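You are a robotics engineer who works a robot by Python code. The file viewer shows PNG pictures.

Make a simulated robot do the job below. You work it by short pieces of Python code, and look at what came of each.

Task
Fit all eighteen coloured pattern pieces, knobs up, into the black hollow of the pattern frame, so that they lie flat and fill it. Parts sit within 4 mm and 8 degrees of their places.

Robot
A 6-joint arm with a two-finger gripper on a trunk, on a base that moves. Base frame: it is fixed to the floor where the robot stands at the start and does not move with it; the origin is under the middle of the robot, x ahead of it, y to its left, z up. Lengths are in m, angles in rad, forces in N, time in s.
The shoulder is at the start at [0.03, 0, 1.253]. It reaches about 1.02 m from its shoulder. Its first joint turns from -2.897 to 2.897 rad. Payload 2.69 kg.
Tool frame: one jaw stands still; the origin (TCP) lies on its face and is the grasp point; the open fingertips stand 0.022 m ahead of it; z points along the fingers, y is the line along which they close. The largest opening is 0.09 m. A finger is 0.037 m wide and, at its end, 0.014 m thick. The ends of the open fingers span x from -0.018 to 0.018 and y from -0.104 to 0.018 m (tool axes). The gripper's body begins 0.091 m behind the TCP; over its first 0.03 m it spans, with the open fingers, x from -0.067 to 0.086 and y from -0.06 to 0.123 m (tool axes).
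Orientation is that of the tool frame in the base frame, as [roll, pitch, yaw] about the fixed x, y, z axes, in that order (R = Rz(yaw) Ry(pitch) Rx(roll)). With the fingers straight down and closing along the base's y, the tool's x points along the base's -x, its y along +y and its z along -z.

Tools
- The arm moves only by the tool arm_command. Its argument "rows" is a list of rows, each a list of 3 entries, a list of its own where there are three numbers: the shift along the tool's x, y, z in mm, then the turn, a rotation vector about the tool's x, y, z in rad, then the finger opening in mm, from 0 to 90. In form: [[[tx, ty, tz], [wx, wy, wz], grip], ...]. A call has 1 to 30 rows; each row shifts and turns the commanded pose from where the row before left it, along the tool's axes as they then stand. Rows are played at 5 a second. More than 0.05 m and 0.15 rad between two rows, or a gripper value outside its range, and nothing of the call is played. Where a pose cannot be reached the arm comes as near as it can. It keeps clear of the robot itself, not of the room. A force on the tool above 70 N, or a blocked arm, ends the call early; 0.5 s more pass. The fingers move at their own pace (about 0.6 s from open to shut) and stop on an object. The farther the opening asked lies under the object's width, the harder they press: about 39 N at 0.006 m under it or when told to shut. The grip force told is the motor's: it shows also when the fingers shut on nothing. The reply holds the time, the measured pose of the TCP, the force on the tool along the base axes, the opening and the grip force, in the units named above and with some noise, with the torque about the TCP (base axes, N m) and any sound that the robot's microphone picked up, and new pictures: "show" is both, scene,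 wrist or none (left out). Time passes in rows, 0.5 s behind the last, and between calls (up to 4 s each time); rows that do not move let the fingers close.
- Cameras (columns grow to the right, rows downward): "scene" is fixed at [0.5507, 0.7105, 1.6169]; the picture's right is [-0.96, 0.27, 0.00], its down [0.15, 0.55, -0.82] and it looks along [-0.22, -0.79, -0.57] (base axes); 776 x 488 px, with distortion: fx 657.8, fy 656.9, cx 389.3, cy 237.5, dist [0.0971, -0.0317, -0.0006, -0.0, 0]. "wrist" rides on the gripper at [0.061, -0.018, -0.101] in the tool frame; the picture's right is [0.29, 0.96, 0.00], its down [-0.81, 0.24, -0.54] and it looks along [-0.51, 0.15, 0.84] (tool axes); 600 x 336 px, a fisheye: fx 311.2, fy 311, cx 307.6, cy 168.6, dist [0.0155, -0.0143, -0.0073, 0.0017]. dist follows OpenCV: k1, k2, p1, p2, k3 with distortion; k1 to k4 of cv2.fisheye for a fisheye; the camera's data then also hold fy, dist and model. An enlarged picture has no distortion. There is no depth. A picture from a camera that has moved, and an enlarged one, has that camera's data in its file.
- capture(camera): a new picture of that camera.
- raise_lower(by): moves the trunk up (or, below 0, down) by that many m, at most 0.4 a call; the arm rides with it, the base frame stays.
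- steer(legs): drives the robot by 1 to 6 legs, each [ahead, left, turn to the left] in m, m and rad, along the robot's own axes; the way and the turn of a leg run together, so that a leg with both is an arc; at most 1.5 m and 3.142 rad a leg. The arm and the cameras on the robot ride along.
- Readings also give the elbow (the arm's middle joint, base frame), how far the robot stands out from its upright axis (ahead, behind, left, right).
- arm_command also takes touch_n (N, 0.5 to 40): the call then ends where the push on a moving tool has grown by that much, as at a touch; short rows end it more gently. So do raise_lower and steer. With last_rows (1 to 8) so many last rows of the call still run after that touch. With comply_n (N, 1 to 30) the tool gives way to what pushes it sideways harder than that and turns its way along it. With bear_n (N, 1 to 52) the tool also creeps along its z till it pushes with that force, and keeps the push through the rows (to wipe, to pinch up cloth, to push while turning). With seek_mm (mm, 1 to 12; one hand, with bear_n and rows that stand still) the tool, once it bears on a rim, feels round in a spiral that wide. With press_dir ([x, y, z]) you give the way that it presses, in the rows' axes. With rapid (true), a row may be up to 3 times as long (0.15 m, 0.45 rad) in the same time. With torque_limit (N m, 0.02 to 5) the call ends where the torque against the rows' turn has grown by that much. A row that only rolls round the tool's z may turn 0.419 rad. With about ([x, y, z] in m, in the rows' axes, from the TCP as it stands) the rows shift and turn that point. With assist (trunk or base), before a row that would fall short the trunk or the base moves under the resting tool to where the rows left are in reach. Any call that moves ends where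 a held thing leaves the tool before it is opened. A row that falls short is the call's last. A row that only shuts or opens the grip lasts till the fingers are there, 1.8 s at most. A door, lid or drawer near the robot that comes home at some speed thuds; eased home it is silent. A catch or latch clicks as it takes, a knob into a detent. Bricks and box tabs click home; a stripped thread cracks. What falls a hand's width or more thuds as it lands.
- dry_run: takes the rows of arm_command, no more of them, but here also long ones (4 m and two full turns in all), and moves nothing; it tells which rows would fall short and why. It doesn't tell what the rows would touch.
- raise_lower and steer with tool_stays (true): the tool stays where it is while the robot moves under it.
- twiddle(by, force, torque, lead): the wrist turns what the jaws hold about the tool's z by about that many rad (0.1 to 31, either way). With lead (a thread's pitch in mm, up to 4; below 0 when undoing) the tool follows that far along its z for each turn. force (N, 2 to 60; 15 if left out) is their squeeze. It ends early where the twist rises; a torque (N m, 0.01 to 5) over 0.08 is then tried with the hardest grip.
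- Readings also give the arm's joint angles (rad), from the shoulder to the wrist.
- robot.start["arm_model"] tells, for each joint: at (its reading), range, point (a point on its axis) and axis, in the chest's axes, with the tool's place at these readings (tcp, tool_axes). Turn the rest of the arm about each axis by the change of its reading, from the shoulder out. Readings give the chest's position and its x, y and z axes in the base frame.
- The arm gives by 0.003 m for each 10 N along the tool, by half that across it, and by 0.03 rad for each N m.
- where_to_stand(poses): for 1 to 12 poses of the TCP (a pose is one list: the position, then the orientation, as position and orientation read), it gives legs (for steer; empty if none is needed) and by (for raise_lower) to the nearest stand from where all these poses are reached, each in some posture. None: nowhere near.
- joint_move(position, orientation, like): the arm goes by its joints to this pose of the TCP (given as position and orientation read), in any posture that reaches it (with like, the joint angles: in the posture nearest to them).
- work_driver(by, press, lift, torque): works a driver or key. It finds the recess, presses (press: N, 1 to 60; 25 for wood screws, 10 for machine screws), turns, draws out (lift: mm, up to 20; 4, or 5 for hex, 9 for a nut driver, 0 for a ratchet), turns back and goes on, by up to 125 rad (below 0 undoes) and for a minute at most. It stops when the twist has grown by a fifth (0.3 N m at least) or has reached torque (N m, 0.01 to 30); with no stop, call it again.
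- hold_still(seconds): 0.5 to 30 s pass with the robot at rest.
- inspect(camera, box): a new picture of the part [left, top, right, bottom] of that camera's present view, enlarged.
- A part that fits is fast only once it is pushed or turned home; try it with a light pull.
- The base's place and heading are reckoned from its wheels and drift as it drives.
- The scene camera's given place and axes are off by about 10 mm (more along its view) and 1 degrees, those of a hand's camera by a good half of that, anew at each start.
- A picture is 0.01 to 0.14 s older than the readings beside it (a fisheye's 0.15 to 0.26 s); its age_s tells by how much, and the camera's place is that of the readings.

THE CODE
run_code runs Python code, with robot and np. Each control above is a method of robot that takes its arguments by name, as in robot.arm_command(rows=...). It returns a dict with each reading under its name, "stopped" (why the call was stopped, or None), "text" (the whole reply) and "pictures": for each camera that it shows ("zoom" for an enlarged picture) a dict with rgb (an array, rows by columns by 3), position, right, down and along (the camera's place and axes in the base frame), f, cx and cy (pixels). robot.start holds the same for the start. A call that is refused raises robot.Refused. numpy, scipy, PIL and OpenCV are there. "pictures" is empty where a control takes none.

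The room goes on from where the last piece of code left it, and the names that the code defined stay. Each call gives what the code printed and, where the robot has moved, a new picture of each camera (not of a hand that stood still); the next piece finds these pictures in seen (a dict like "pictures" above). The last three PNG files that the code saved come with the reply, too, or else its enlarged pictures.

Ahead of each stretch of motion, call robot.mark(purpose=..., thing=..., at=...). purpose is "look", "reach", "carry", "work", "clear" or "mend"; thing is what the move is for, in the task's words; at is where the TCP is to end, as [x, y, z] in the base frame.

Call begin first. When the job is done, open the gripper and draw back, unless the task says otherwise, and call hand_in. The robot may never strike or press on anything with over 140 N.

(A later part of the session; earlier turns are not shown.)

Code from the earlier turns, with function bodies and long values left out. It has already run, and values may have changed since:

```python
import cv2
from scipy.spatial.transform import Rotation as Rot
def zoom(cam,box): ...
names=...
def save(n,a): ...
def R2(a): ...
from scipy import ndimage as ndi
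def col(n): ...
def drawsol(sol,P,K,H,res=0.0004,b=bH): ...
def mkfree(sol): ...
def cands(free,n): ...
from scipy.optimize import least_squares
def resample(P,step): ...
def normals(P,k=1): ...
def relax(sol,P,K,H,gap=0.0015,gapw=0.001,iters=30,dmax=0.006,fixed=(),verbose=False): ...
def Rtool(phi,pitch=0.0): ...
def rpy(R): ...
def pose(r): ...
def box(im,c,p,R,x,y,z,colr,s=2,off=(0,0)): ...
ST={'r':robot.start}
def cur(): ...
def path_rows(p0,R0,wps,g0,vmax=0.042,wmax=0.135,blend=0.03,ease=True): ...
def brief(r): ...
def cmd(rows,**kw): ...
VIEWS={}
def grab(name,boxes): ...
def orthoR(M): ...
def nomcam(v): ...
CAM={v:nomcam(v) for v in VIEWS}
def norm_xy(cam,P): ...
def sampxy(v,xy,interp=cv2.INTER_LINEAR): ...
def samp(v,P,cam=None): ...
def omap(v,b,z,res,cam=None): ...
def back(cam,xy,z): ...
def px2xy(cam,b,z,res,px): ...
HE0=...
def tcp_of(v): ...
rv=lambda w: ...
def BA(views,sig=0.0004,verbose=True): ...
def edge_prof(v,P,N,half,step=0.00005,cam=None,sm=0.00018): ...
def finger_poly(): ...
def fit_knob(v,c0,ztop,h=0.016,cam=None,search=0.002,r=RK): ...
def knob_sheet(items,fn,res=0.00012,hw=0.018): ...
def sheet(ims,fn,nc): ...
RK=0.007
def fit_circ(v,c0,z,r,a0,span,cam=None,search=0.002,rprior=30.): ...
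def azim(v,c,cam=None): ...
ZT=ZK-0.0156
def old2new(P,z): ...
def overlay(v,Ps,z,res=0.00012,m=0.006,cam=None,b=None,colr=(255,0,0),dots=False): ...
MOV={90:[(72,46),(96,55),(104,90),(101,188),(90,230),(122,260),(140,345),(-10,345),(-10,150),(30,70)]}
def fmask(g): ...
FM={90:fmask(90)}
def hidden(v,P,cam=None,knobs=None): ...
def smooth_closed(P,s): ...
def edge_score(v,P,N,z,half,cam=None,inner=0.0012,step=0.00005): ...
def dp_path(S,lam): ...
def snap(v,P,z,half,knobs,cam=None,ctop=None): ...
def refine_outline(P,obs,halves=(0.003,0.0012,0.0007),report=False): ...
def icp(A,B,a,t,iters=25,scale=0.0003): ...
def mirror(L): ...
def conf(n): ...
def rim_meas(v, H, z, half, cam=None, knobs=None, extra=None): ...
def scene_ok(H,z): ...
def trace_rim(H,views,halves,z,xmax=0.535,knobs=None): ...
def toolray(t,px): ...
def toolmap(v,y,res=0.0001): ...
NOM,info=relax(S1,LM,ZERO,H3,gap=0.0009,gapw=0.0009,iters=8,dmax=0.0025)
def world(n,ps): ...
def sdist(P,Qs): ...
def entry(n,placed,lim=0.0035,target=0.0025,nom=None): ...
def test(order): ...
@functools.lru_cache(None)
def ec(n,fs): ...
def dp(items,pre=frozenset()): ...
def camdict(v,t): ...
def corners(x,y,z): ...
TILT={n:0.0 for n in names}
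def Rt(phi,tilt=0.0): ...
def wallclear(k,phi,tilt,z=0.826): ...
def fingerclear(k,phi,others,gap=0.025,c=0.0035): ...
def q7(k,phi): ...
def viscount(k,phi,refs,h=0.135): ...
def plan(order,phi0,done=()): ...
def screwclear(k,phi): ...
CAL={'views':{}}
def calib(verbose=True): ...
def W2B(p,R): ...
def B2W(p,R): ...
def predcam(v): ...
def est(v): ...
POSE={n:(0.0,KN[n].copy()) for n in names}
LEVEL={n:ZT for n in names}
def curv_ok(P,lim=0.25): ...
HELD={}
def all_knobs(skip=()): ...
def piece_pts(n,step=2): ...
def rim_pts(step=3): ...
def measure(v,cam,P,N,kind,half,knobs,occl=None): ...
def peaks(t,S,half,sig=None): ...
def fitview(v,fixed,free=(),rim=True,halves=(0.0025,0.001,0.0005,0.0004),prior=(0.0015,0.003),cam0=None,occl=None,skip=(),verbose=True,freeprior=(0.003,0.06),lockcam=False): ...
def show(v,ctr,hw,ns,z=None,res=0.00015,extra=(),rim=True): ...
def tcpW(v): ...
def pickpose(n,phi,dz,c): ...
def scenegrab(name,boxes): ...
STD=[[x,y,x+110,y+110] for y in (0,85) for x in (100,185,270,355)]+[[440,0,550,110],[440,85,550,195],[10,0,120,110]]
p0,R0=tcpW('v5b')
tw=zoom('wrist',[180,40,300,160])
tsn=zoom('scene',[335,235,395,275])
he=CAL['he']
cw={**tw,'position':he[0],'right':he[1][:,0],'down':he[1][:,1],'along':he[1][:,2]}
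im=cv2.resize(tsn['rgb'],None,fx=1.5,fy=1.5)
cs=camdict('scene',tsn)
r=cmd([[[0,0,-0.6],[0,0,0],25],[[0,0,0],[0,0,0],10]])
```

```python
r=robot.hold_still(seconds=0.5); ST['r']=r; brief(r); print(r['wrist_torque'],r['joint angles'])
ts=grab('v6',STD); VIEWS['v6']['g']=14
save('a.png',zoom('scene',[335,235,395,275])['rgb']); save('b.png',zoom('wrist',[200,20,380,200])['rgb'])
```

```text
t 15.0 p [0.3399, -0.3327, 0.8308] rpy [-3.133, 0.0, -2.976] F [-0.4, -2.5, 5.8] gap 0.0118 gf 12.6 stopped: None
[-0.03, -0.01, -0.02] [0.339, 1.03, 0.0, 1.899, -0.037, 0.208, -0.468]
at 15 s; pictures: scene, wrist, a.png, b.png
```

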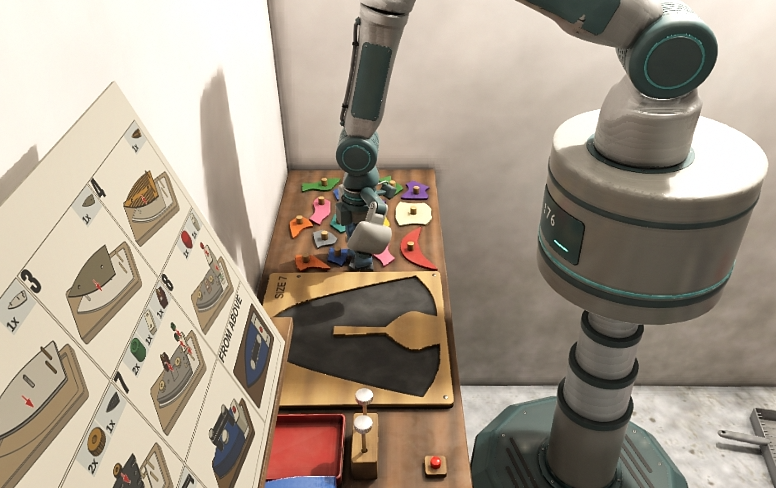

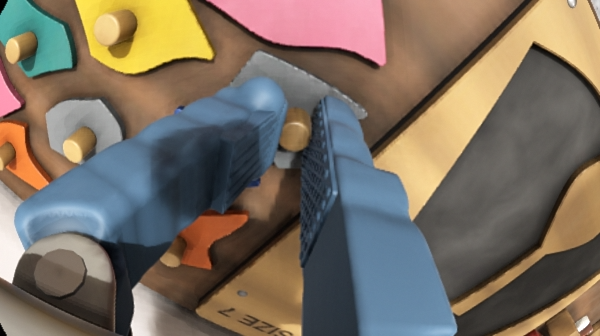

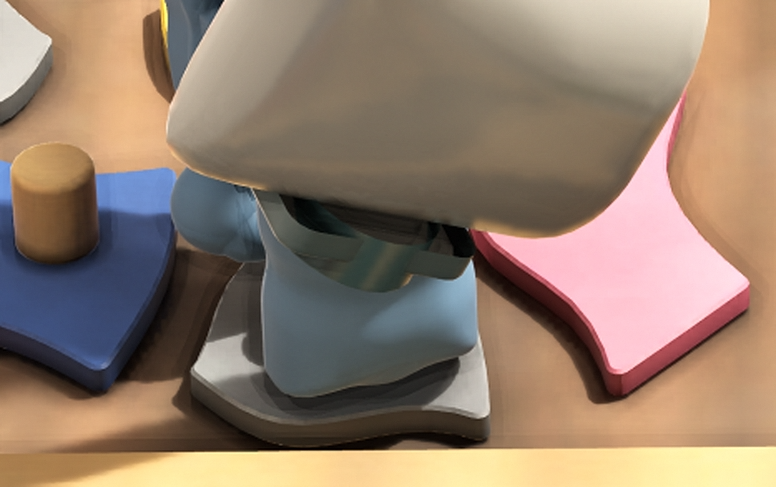

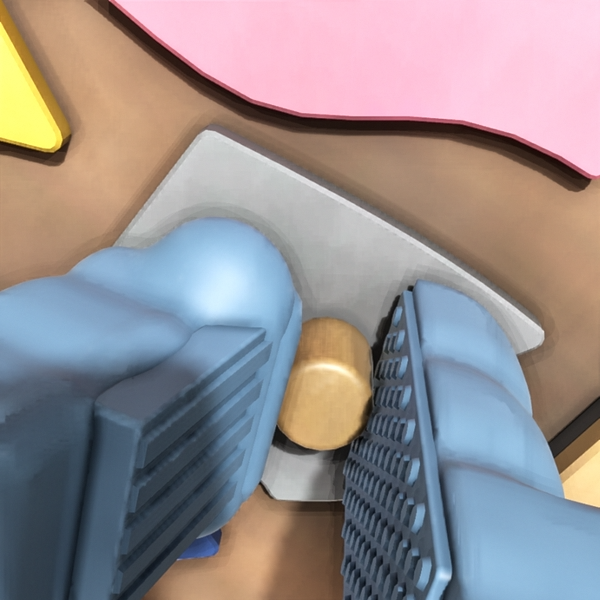

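```python
MOV[14]=[(255,73),(275,74),(291,92),(292,130),(280,170),(262,190),(236,212),(222,210),(170,240),(140,290),(142,345),(-10,345),(8,210),(70,165),(170,108),(215,87)]
FM[14]=fmask(14)
fitview('v6',['pinkB','yellowB','greyA','tealB','orangeB','blueB'],['greyB'],skip=['greyB'])
p0,R0=tcpW('v6'); print(p0.round(4),'tip above top',(p0[2]-0.022-ZT)*1e3,'knob in tool',(R0.T@(np.r_[POSE['greyB'][1],ZT]-p0)*1e3).round(2), 'tool z',R0[:,2].round(4))
print(tcpW('v5b')[1][:,2].round(4))
f=fit_circ('v6',POSE['greyB'][1],ZT,RK,azim('v6',POSE['greyB'][1])+np.pi,60,search=0.0011); print(f, POSE['greyB'])
save('a.png',show('v6',POSE['greyB'][1]+[-0.01,0],0.05,names,z=ZT,res=0.00012))
```

```text
v6 cam-pred [ 0.68 -1.59  0.12] [ 3.2 -0.7  5.9] sd [0.22 0.2  0.08 1.03 1.7  0.62]
   pinkB:89 0.01/0.03 yellowB:90 0.03/0.06 greyA:7 -0.08/0.13 tealB:18 0.06/0.09 greyB:34 0.01/0.01 rim:33 -0.03/0.03
   greyB moved [0.02 0.36] -0.17 deg sd [0.08 0.12] 0.30
[ 0.3423 -0.3342  0.8305] tip above top 7.363129936028279 knob in tool [-0.51 -6.73 29.4 ] tool z [ 0.0016 -0.0054 -1.    ]
[ 0.0026  0.0048 -1.    ]
(array([ 0.34408559, -0.34072521]), np.float64(0.007000869222602886), np.float64(5.2444574083765526e-05), np.float64(0.7032562401650045)) (np.float64(-0.006092761641925058), array([ 0.3440026 , -0.34090442]))
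at 15 s; pictures: a.png
```

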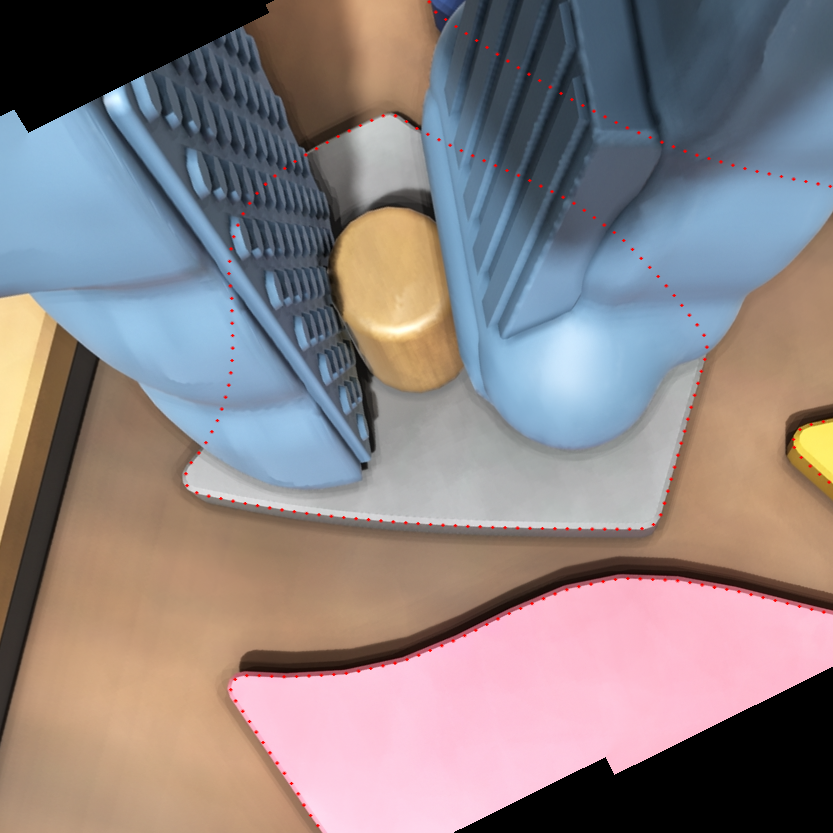

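```python
CAL['views']['v5b']=CAL['views'].pop('v5'); CAL['views']['v6']=[0.001]*3+[0.003]*3
def inhand(n,v):
    p,R=tcpW(v); k=R.T@(np.r_[POSE[n][1],LEVEL[n]]-p); phi=np.arctan2(R[1,0],R[0,0])
    HELD.clear(); HELD.update(n=n,k=k,da=POSE[n][0]-phi); return HELD
def holdpose(n,ps,ztop):
    R=Rt(ps[0]-HELD['da'],TILT[n]); return np.r_[ps[1],ztop]-R@HELD['k'],R
inhand('greyB','v6'); print(HELD)
PLACED={}
ZP=0.8070   # top of a seated piece (first guess)
ENT=entry('greyB',PLACED); print(ENT)
p0,R0=tcpW('v5b'); p0=p0+[0,0,0.0006]
ph,Rh=holdpose('greyB',ENT[0],ZP+0.0095)
STILL=lambda g,k=1:[[[0,0,0],[0,0,0],g]]*k
wps=[(p0+[0,0,0.042],R0,10),(ph+[0,0,0.025],Rh,10),(ph,Rh,10)]
rows=path_rows(p0,R0,wps,10,vmax=0.025,blend=0.015)+STILL(10)
print(len(rows),ph.round(4))
robot.mark(purpose='carry',thing='light grey pattern piece',at=W2B(*holdpose('greyB',NOM['greyB'],ZP))[0].tolist())
r=cmd(rows)
ts=grab('v7',STD); VIEWS['v7']['g']=14; VIEWS['v7']['target']=(ph,Rh)
save('a.png',zoom('scene',[380,250,450,305])['rgb']); save('b.png',zoom('wrist',[180,0,400,220])['rgb'])
```

```text
{'n': 'greyB', 'k': array([-0.0005148 , -0.00673455,  0.02940163]), 'da': np.float64(2.9633096068817837)}
((np.float64(0.2809083671064096), array([ 0.26733564, -0.22540256])), np.float64(2.801436102935348), np.float64(0.7441137107952271), array([ 1.73330539,  1.99317599, -0.18797047]))
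11 [ 0.2639 -0.2196  0.8459]
t 16.0 p [0.3404, -0.3322, 0.8417] rpy [-3.135, -0.005, -2.974] F [0.2, 0.1, 0.5] gap 0.0089 gf 0.0 stopped: stopped in row 3: the held thing left the tool; the commanded pose is now the measured one
at 16 s; pictures: scene, wrist, a.png, b.png
```

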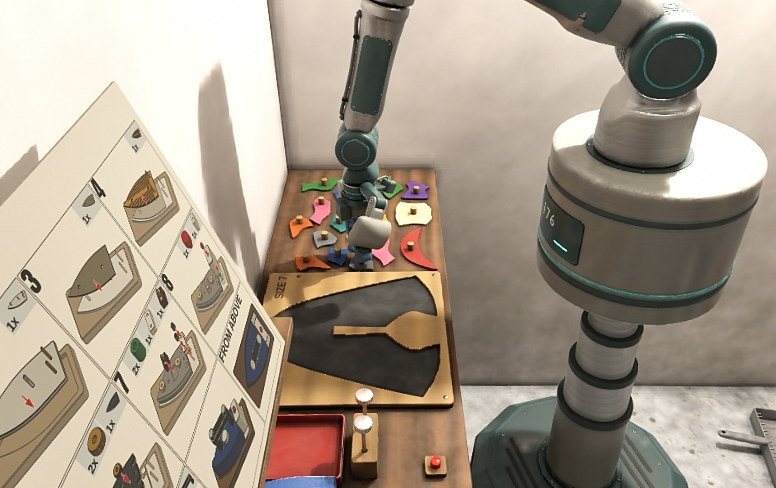

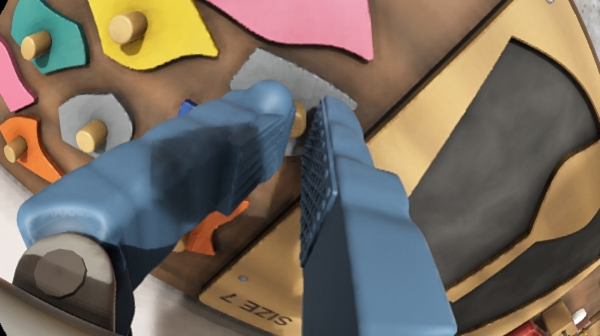

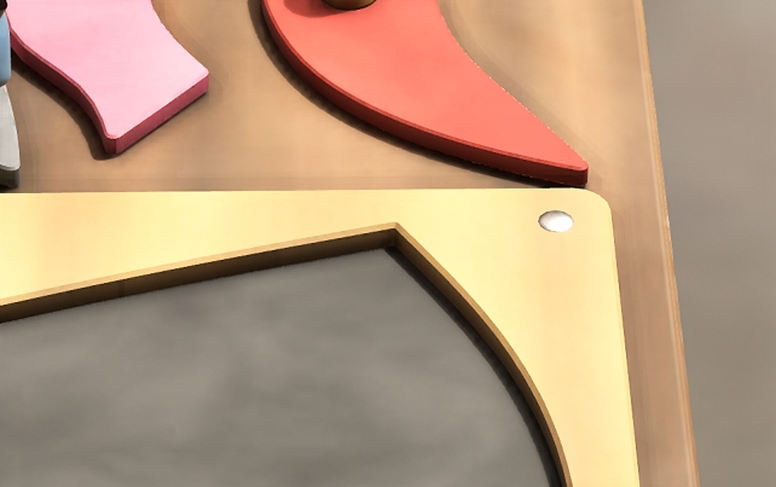

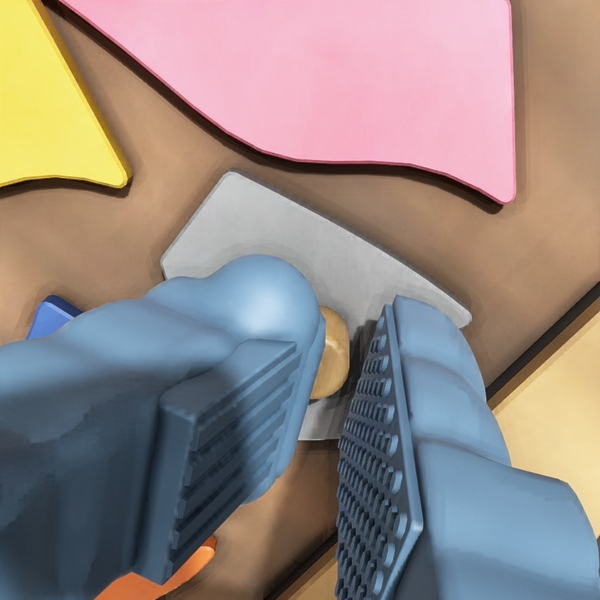

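```python
VIEWS['v7']['tiles']+= [zoom('wrist',[0,170,160,330]),zoom('wrist',[140,150,320,330]),zoom('wrist',[280,150,460,330])]
def sidemap(v,x,res=0.00012,yr=(-0.07,0.03),zr=(-0.03,0.04),k=None):
    ys=np.arange(yr[0],yr[1],res); zs=np.arange(zr[0],zr[1],res); Z,Y=np.meshgrid(zs,ys,indexing='ij')
    c,ok=samp(v,np.c_[np.full(Y.size,x),Y.ravel(),Z.ravel()],CAL['he']); im=np.clip(c,0,255).astype(np.uint8).reshape(Y.shape+(3,)).copy()
    f=lambda y,z:(int((y-yr[0])/res),int((z-zr[0])/res))
    for y in np.arange(-0.06,0.03,0.01): cv2.line(im,f(y,zr[0]),f(y,zr[0]+0.002),(255,0,0),1)
    cv2.line(im,f(0,-1),f(0,1),(255,0,0),1); cv2.line(im,f(-1,0.022),f(1,0.022),(255,0,0),1); cv2.line(im,f(-1,0),f(1,0),(255,0,0),1)
    if k is not None: cv2.rectangle(im,f(k[0]-0.007,k[1]-0.016),f(k[0]+0.007,k[1]),(0,160,0),1); cv2.line(im,f(-1,k[1]),f(1,k[1]),(0,160,0),1)
    cv2.putText(im,v,(5,30),0,0.7,(0,0,0),2); return im
sheet([sidemap('v5b',0.0145,k=(-0.0076,0.0267)),sidemap('v6',0.0145,k=(-0.0067,0.0294)),sidemap('v7',0.0145),sidemap('v3',0.0145,res=0.00024,yr=(-0.15,0.05),zr=(-0.09,0.05))],'a.png',2)
save('b.png',zoom('scene',[325,215,405,275])['rgb'])
```

```text
at 16 s; pictures: a.png, b.png
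```

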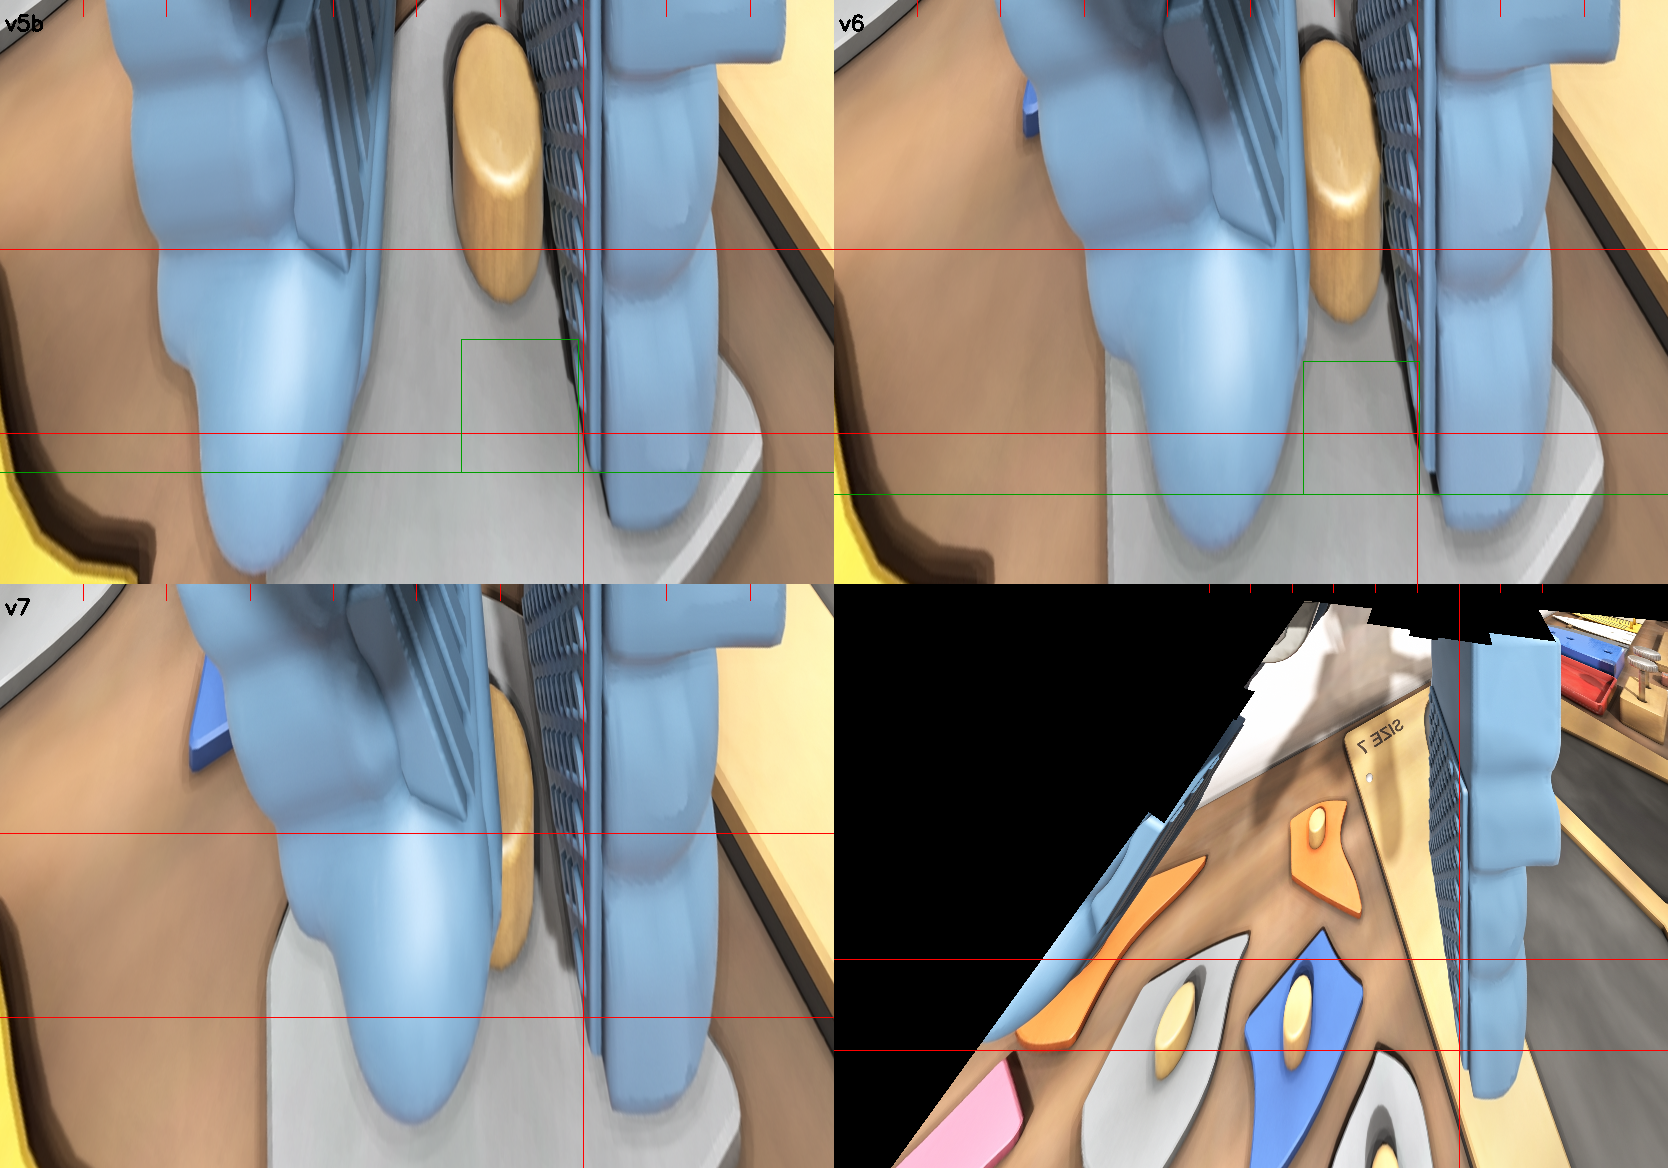

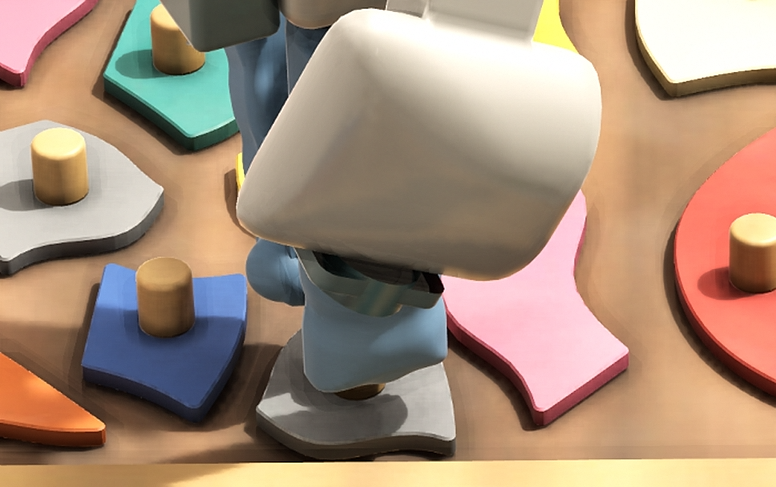

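```python
FM[9]=FM[14]
fitview('v7',['pinkB','yellowB','greyA','tealB','orangeB','blueB'],['greyB'],skip=['greyB'])
p7,R7=tcpW('v7'); print(p7,'model tip above top',(p7[2]-0.022-ZT)*1e3,ST['r']['finger_gap'])
tw=zoom('wrist',[220,60,340,180]); tsn=zoom('scene',[340,232,385,270])
save('a.png',cv2.resize(tw['rgb'],None,fx=1.5,fy=1.5,interpolation=cv2.INTER_CUBIC)); save('b.png',tsn['rgb'])
print({k:v for k,v in tw.items() if k in('f','cx','cy')},{k:v for k,v in tsn.items() if k in('f','cx','cy')})
```

```text
v7 cam-pred [-1.79 -0.12  4.11] [ 2.  -0.6 -0.1] sd [0.12 0.18 0.07 0.81 0.79 0.52]
   pinkB:78 -0.02/0.04 yellowB:98 0.01/0.05 greyA:13 0.01/0.04 tealB:28 0.03/0.07 orangeB:12 0.02/0.04 greyB:36 0.00/0.01 rim:40 -0.03/0.05
   greyB moved [-0.05  0.15] -0.03 deg sd [0.08 0.1 ] 0.31
[ 0.3399221  -0.3326254   0.84550707] model tip above top 22.381742646535365 0.0089
{'f': 1459.8, 'cx': 440.4, 'cy': 545.0} {'f': 8436.2, 'cx': 731.4, 'cy': 70.3}
at 16 s; pictures: a.png, b.png
```

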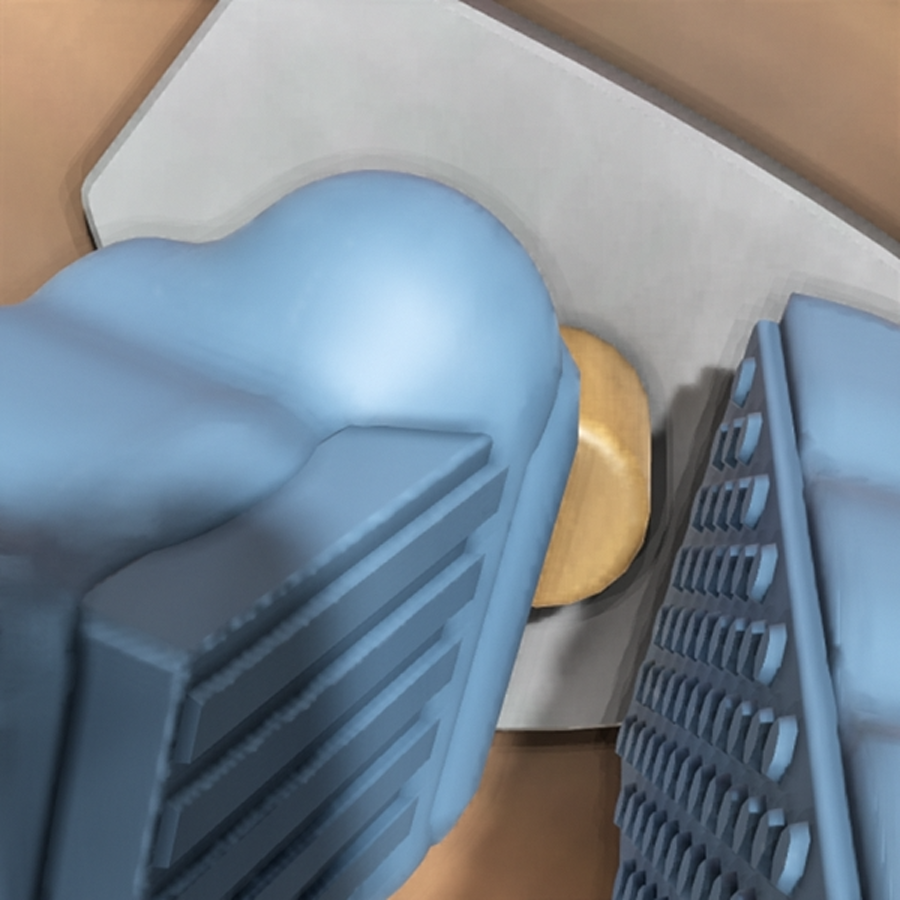

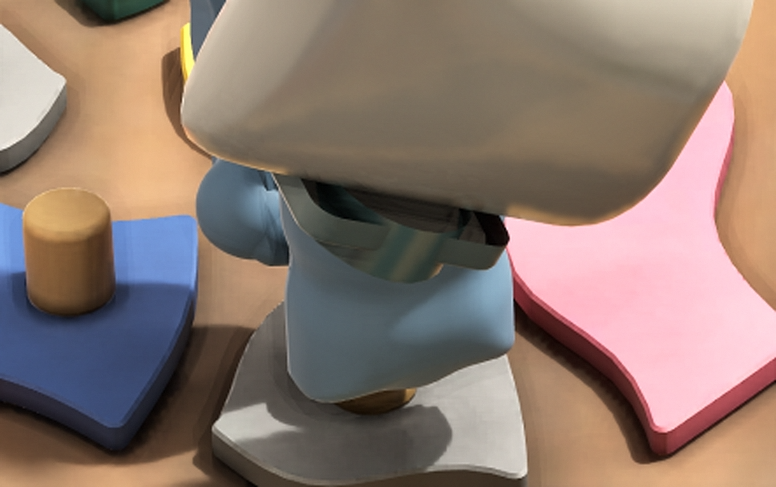

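```python
r=robot.hold_still(seconds=0.5); ST['r']=r; brief(r)
ts=grab('v8',STD); VIEWS['v8']['g']=14
fitview('v8',['pinkB','yellowB','greyA','tealB','orangeB','blueB'],['greyB'],skip=['greyB'])
p8,R8=tcpW('v8'); print(p8,R8[:,2])
tw=zoom('wrist',[220,60,340,180]); tsn=zoom('scene',[340,232,385,270])
def circ_px(t,c,r,a0,a1,half=10):
    c=np.array(c,float); img=t['rgb'].astype(np.float32)
    for it in range(3):
        a=np.radians(np.linspace(a0,a1,60)); U=np.c_[np.cos(a),np.sin(a)]; s=np.arange(-half,half,0.25)
        P=c+U[:,None,:]*(r+s)[None,:,None]; v=cv2.remap(img,P[...,0].astype(np.float32),P[...,1].astype(np.float32),cv2.INTER_LINEAR)
        g=ndi.gaussian_filter1d(v[...,0]-v[...,2],3,axis=1,order=1); e=s[g.argmax(1)]; pts=c+U*(r+e)[:,None]
        f=least_squares(lambda x:np.linalg.norm(pts-x[:2],axis=1)-x[2],[*c,r],loss='cauchy'); c=f.x[:2]; r=f.x[2]; half=5
    return c,r,pts
def cone(t,pts):
    d=np.c_[(pts-[t['cx'],t['cy']])/t['f'],np.ones(len(pts))]; d/=np.linalg.norm(d,axis=1)[:,None]
    f=least_squares(lambda x:(np.arccos(d@(np.r_[x[:2],1]/np.linalg.norm(np.r_[x[:2],1])))-x[2])*t['f'],[*(d.mean(0)[:2]/d.mean(0)[2]),0.05],loss='cauchy')
    a=np.r_[f.x[:2],1]; return a/np.linalg.norm(a),f.x[2]
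cw_,rw,pw=circ_px(tw,(247,240),127,-135,5); cs_,rs_,ps_=circ_px(tsn,(248,208),52,95,225)
aw,alw=cone(tw,pw); print(cw_,rw,alw,cs_,rs_)
dw=CAL['he'][1]@aw; o=CAL['he'][0]
ds=R8.T@(CAM['scene'][1]@np.r_[(cs_-[tsn['cx'],tsn['cy']])/tsn['f'],1]); os_=R8.T@(CAM['scene'][0]-p8)
for x in (0.010,0.012,0.014,0.016,0.018,0.02):
    t=(x-o[0])/dw[0]; t2=(-x-os_[0])/ds[0]
    A=o+dw*t; t3=(A[1]-os_[1])/ds[1]
    print(x,'wrist',(A*1e3).round(1),'r',round(t*np.sin(alw)*1e3,1),'scene at same y',((os_+ds*t3)*1e3).round(1),'r',round(rs_/tsn['f']*t3*1e3,1))
im=tsn['rgb'].copy(); cv2.circle(im,tuple(cs_.astype(int)),int(rs_),(255,0,0),1); box(im,camdict('scene',tsn),p8,R8,(-0.018,0.018),(0,0.014),(0.022,0.0267),(255,0,0),1)
im2=tw['rgb'].copy(); cv2.circle(im2,tuple(cw_.astype(int)),int(rw),(255,0,0),1); sheet([im,im2],'a.png',2)
```

```text
t 16.5 p [0.3401, -0.3322, 0.8419] rpy [-3.135, -0.003, -2.974] F [-0.2, -0.7, -0.7] gap 0.0089 gf 0.0 stopped: None
v8 cam-pred [ 0.06 -0.88  1.1 ] [ 1.9 -1.  -0.1] sd [0.21 0.18 0.07 0.85 1.45 0.56]
   pinkB:69 -0.02/0.05 yellowB:96 0.01/0.04 greyA:13 -0.00/0.05 tealB:30 0.05/0.07 greyB:38 0.00/0.01 rim:42 -0.01/0.04
   greyB moved [-0.  0.] 0.01 deg sd [0.08 0.1 ] 0.27
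[ 0.34150259 -0.33341204  0.84273097] [-6.25888577e-04 -5.84860949e-03 -9.99982701e-01]
[250.01179651 236.01574661] 122.01302352319178 0.07909035228282497 [251.61579435 199.08049857] 52.447414659598685
0.01 wrist [ 10.  -20.3  15.6] r 10.0 scene at same y [-14.8 -20.3   8.9] r 8.3
0.012 wrist [ 12.  -20.3  10.7] r 9.5 scene at same y [-14.8 -20.3   8.8] r 8.3
0.014 wrist [ 14.  -20.2   5.7] r 9.1 scene at same y [-14.9 -20.2   8.8] r 8.3
0.016 wrist [ 16.  -20.1   0.7] r 8.7 scene at same y [-14.9 -20.1   8.7] r 8.3
0.018 wrist [ 18.  -20.   -4.2] r 8.3 scene at same y [-14.9 -20.    8.7] r 8.3
0.02 wrist [ 20.  -20.   -9.2] r 7.9 scene at same y [-14.9 -20.    8.6] r 8.3
at 16 s; pictures: scene, wrist, a.png
```

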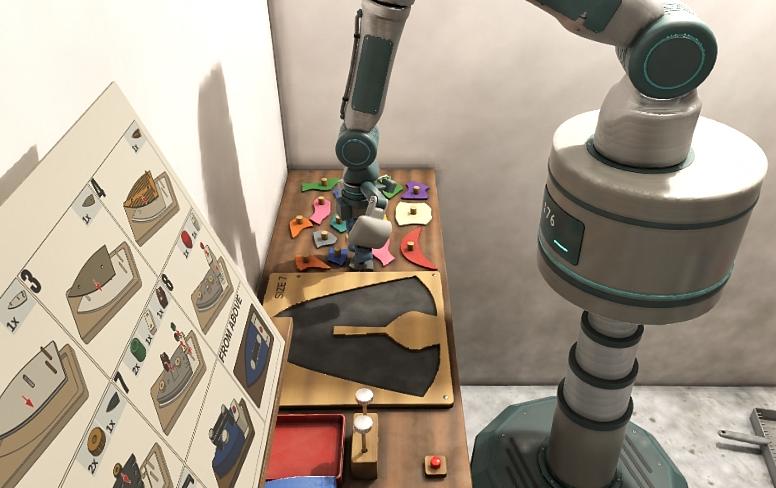

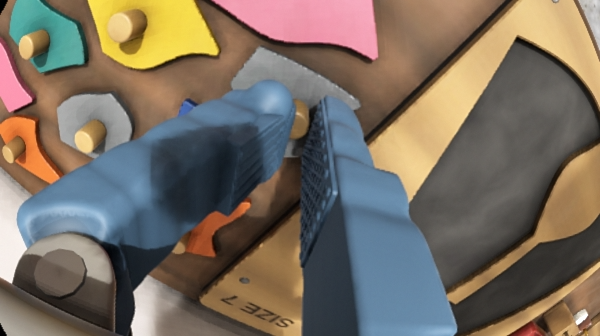

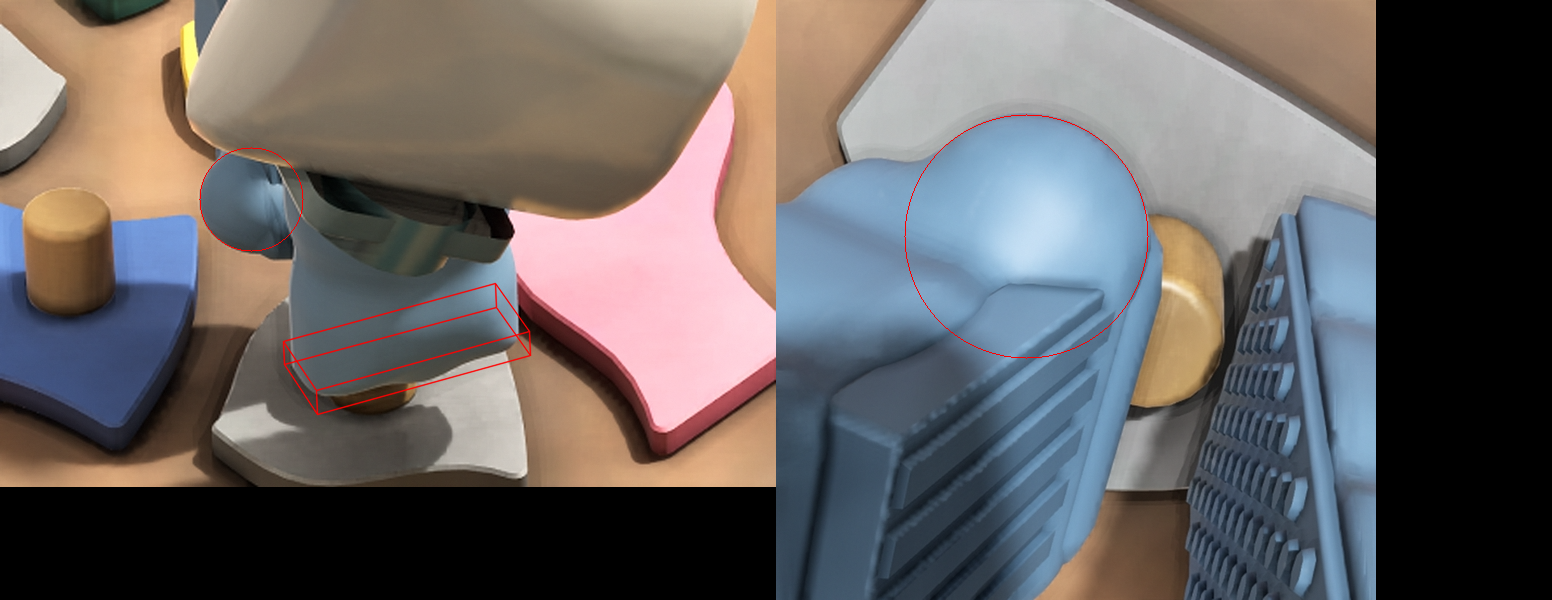

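```python
ROLL=np.radians(13)
def Rt(phi,tilt=0.0,roll=None): return Rtool(phi,-tilt)@rv([-(ROLL if roll is None else roll),0,0])
def grasp_pose(n,phi,up=0.0,clear=0.0,kY=-0.0051,kZ=0.0270,kX=0.0):
    """up: back along the tool's z; clear: room between the fixed face and the knob"""
    Rf=Rtool(np.radians(phi)); R=Rt(np.radians(phi),TILT[n])
    return np.r_[POSE[n][1],LEVEL[n]]-Rf@[kX,kY,kZ]-R[:,2]*up+R[:,1]*clear,R
p0,R0=tcpW('v8')
pa,R1=grasp_pose('greyB',190,0.017,0.0025); pb,_=grasp_pose('greyB',190,0.0032,0.002)
print(p0.round(4),pa.round(4),pb.round(4))
robot.mark(purpose='mend',thing='light grey pattern piece',at=W2B(*grasp_pose('greyB',190))[0].tolist())
rows=path_rows(p0,R0,[(pa,R1,20)],20,vmax=0.01,wmax=0.09,ease=False)+path_rows(pa,R1,[(pb,R1,20)],20,vmax=0.005,ease=False)+STILL(20)
r=cmd(rows)
MOV[20]=[(232,64),(258,64),(276,84),(276,140),(262,175),(226,210),(210,208),(168,238),(138,290),(140,345),(-10,345),(2,210),(62,160),(158,105),(197,82)]; FM[20]=fmask(20)
ts=grab('v9',STD); VIEWS['v9']['g']=20
fitview('v9',['pinkB','yellowB','greyA','tealB','orangeB','blueB','red'],['greyB'],skip=['greyB'])
p9,R9=tcpW('v9'); print(((p9-pb)*1e3).round(2),(Rot.from_matrix(R9@R1.T).as_rotvec()*1e3).round(1))
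save('a.png',zoom('scene',[335,228,395,275])['rgb']); save('b.png',zoom('wrist',[200,20,380,200])['rgb'])
```

```text
[ 0.3415 -0.3334  0.8427] [ 0.3433 -0.3371  0.8453] [ 0.3429 -0.3345  0.8317]
t 18.0 p [0.3408, -0.3331, 0.8338] rpy [2.915, -0.001, -2.964] F [0.3, -0.2, 0.3] gap 0.0195 gf 0.1 stopped: None
v9 cam-pred [ 0.47 -2.26  2.85] [ 2.8 -0.4  0.3] sd [0.21 0.17 0.07 0.86 1.61 0.57]
   pinkB:89 0.00/0.04 yellowB:112 0.00/0.06 greyA:6 -0.03/0.08 tealB:25 0.06/0.08 greyB:27 -0.00/0.01 rim:21 -0.06/0.06
   greyB moved [0.09 0.18] -0.17 deg sd [0.08 0.26] 0.33
[ 0.32 -1.77  3.75] [2.  1.3 1.6]
at 18 s; pictures: scene, wrist, a.png, b.png
```

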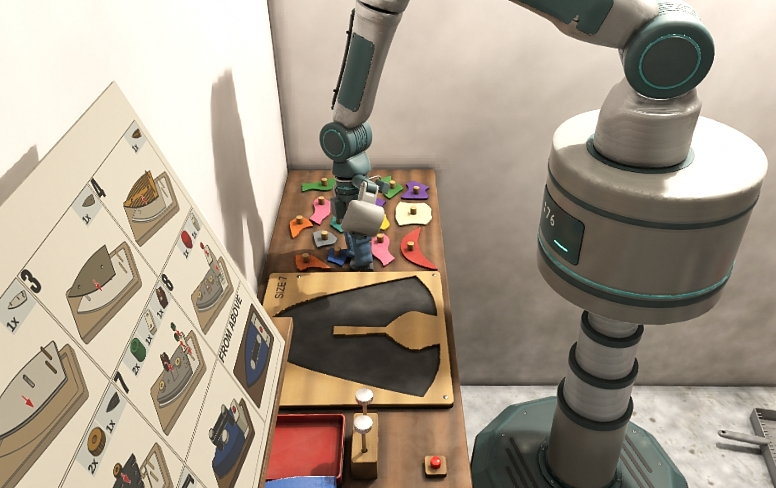

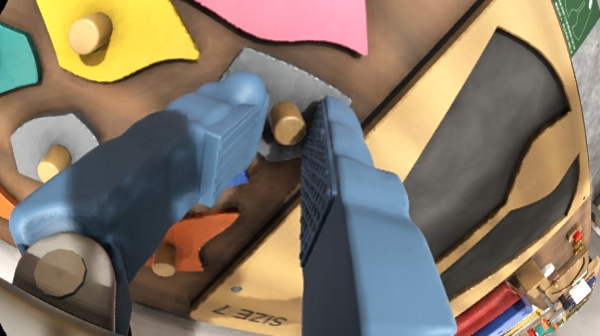

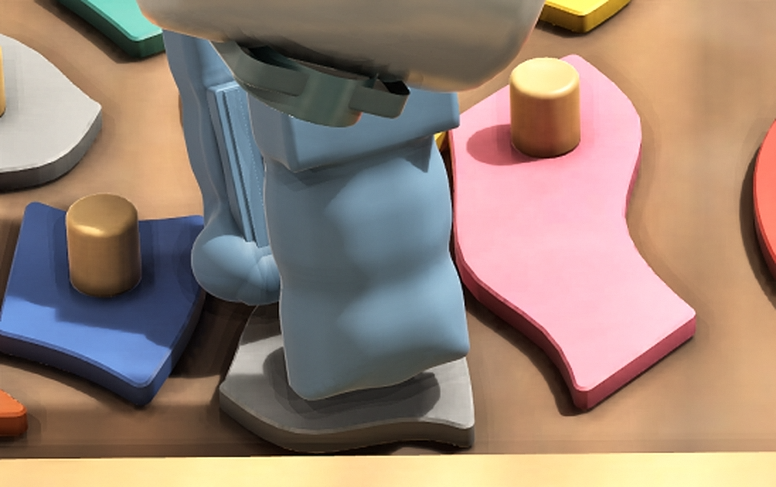

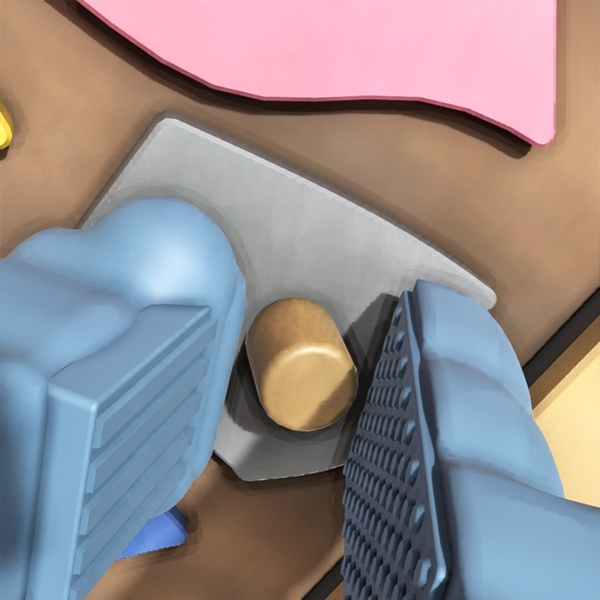

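```python
def settle(s=0.5):
    r=robot.hold_still(seconds=s); ST['r']=r; brief(r); return r
settle()
ts=grab('v9',STD); VIEWS['v9']['g']=20
fitview('v9',['pinkB','yellowB','greyA','tealB','orangeB','blueB','red'],['greyB'],skip=['greyB'])
p9,R9=tcpW('v9'); print(((p9-pb)*1e3).round(2),(Rot.from_matrix(R9@R1.T).as_rotvec()*1e3).round(1))
for v in ('v5b','v4'): CAL['views'].pop(v,None)
for v in ('v8','v9'): CAL['views'][v]=[0.0006]*3+[0.0015]*3
calib()
for v,e in CAL['err'].items(): print(v,(e*1e3).round(2))
tw=zoom('wrist',[200,50,320,170]); tsn=zoom('scene',[340,232,385,270])
sheet([tsn['rgb'],tw['rgb']],'a.png',2)
```

```text
t 18.5 p [0.3408, -0.3331, 0.8342] rpy [2.915, 0.001, -2.964] F [-0.1, -0.8, -0.6] gap 0.0195 gf 0.0 stopped: None
v9 cam-pred [ 0.01 -1.59 -0.77] [ 2.4 -0.1 -0.3] sd [0.21 0.17 0.07 0.9  1.59 0.59]
   pinkB:92 -0.00/0.03 yellowB:108 -0.00/0.05 greyA:7 0.13/0.16 tealB:21 0.04/0.06 greyB:27 0.00/0.02 rim:25 -0.02/0.03
   greyB moved [0.   0.03] -0.02 deg sd [0.09 0.27] 0.34
[-0.15 -1.19  0.5 ] [1.5 0.2 0.9]
he [ 0.0572 -0.0189 -0.1026] [-6.8  3.2  4.8] Y [-2.2  1.9  2.1  0.1 -0.3  1.8 -2.1] rms [0.23 0.6  0.66 2.06 0.61 2.41]
v2 [-0.1   0.09 -0.32 -1.33  0.78  0.15]
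v3 [ 0.01  1.18  0.66 -2.4   0.18  0.67]
v6 [ 0.47 -0.4  -0.21  2.78 -0.58  5.17]
v8 [ 0.05 -0.15  0.75  1.47 -0.82 -0.88]
v9 [-0.14 -0.48 -1.03  1.93  0.46 -0.97]
at 19 s; pictures: scene, wrist, a.png
```

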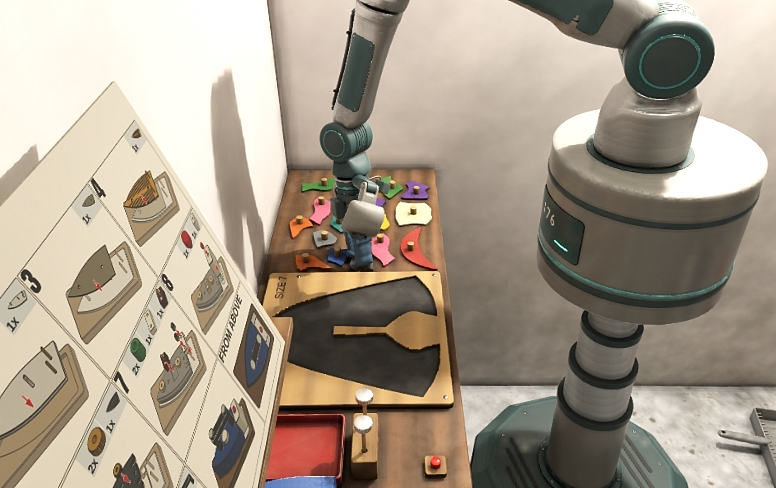

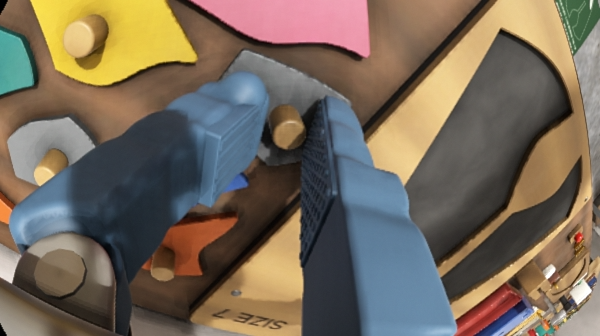

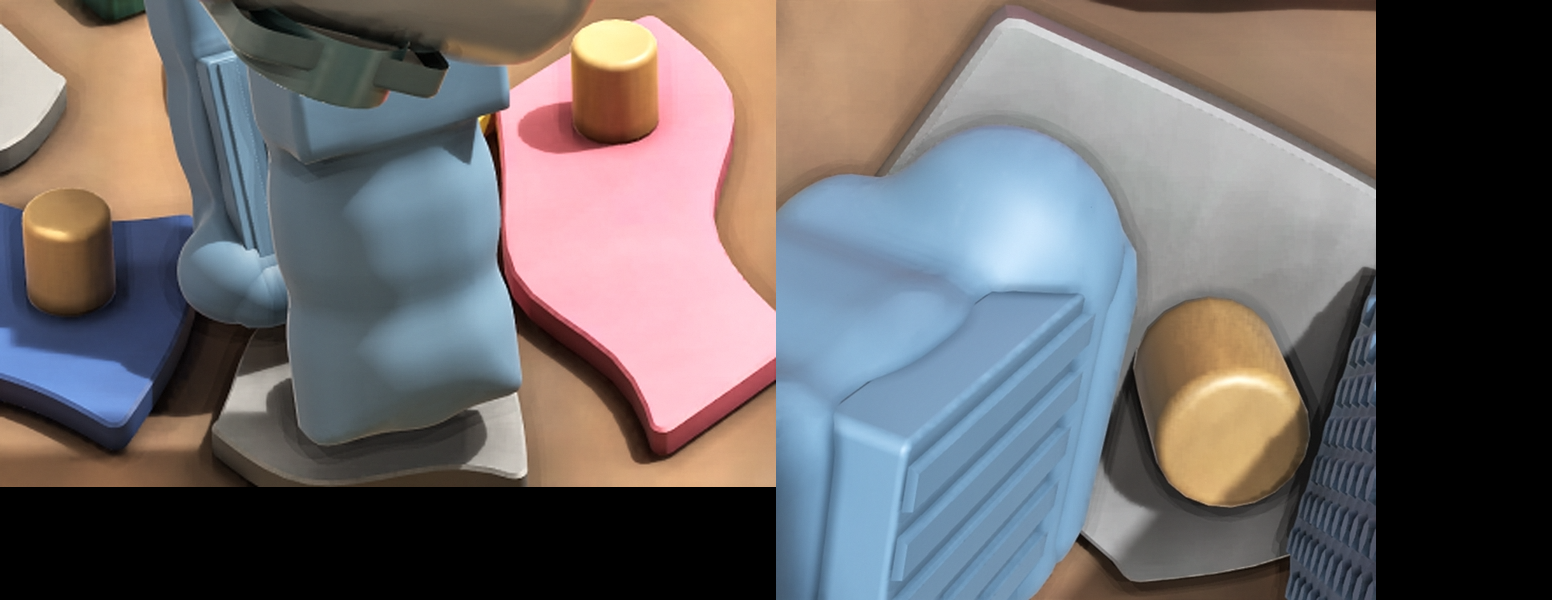

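```python
HEG=(np.array([0.0571,-0.0186,-0.1014]),HE0[1]@rv([-0.0066,0.0019,0.0062]))
def G2T(p,R):
    he=CAL['he']; cp,cR=p+R@HEG[0],R@HEG[1]; Rn=cR@he[1].T; return cp-Rn@he[0],Rn
def gW(v):
    R=CAM[v][1]@HEG[1].T; return CAM[v][0]-R@HEG[0],R
CAL['hep']=np.array([0.0571,-0.0186,-0.1014]); CAL['hes']=np.array([0.001,0.0007,0.001]); calib()
p0,R0=tcpW('v9'); pg,Rg=G2T(*grasp_pose('greyB',190,0.0,0.0006))
print(((pg-p0)*1e3).round(2))
rows=path_rows(p0,R0,[(pg,R0,16.3)],16.3,vmax=0.0012,ease=False)
r=cmd(rows,touch_n=3)
r=cmd([[[0,0,0],[0,0,0],10]]); settle()
ts=grab('v10',STD); VIEWS['v10']['g']=14
fitview('v10',['pinkB','yellowB','greyA','tealB','orangeB','blueB','red'],['greyB'],skip=['greyB'])
p,R=gW('v10'); print('knob foot in level frame',(Rtool(np.radians(190)).T@(np.r_[POSE['greyB'][1],ZT]-p)*1e3).round(2),'roll',np.degrees(np.arcsin(R[2,1])))
tw=zoom('wrist',[220,50,340,170]); tsn=zoom('scene',[340,232,385,270])
sheet([tsn['rgb'],tw['rgb']],'a.png',2)
```

```text
he [ 0.057  -0.0189 -0.1018] [-6.9  3.4  4.7] Y [-2.   2.   1.3  0.2 -0.3  2.1 -2.1] rms [0.22 0.63 0.67 2.05 0.62 2.41]
[ 0.34  0.8  -3.9 ]
t 19.7 p [0.3427, -0.3316, 0.8287] rpy [2.915, -0.001, -2.964] F [0.3, -0.2, 0.2] gap 0.0156 gf 0.1 stopped: None
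t 21.2 p [0.3423, -0.3321, 0.8288] rpy [2.917, 0.003, -2.967] F [-0.3, 0.8, 1.7] gap 0.0132 gf 21.4 stopped: None
t 21.7 p [0.3423, -0.3322, 0.8288] rpy [2.917, 0.003, -2.967] F [-0.7, 0.6, 2.7] gap 0.0132 gf 21.0 stopped: None
v10 cam-pred [-0.9  -0.97  0.24] [ 1.  -0.  -0.4] sd [0.2  0.16 0.07 0.87 1.58 0.6 ]
   pinkB:97 -0.00/0.03 yellowB:105 -0.00/0.06 greyA:8 0.18/0.18 tealB:15 0.04/0.06 greyB:26 -0.00/0.02 rim:24 -0.02/0.02
   greyB moved [-0.95  2.11] -0.30 deg sd [0.09 0.14] 0.32
knob foot in level frame [ 1.12 -3.35 27.59] roll 12.945137623456715
at 22 s; pictures: scene, wrist, a.png
```

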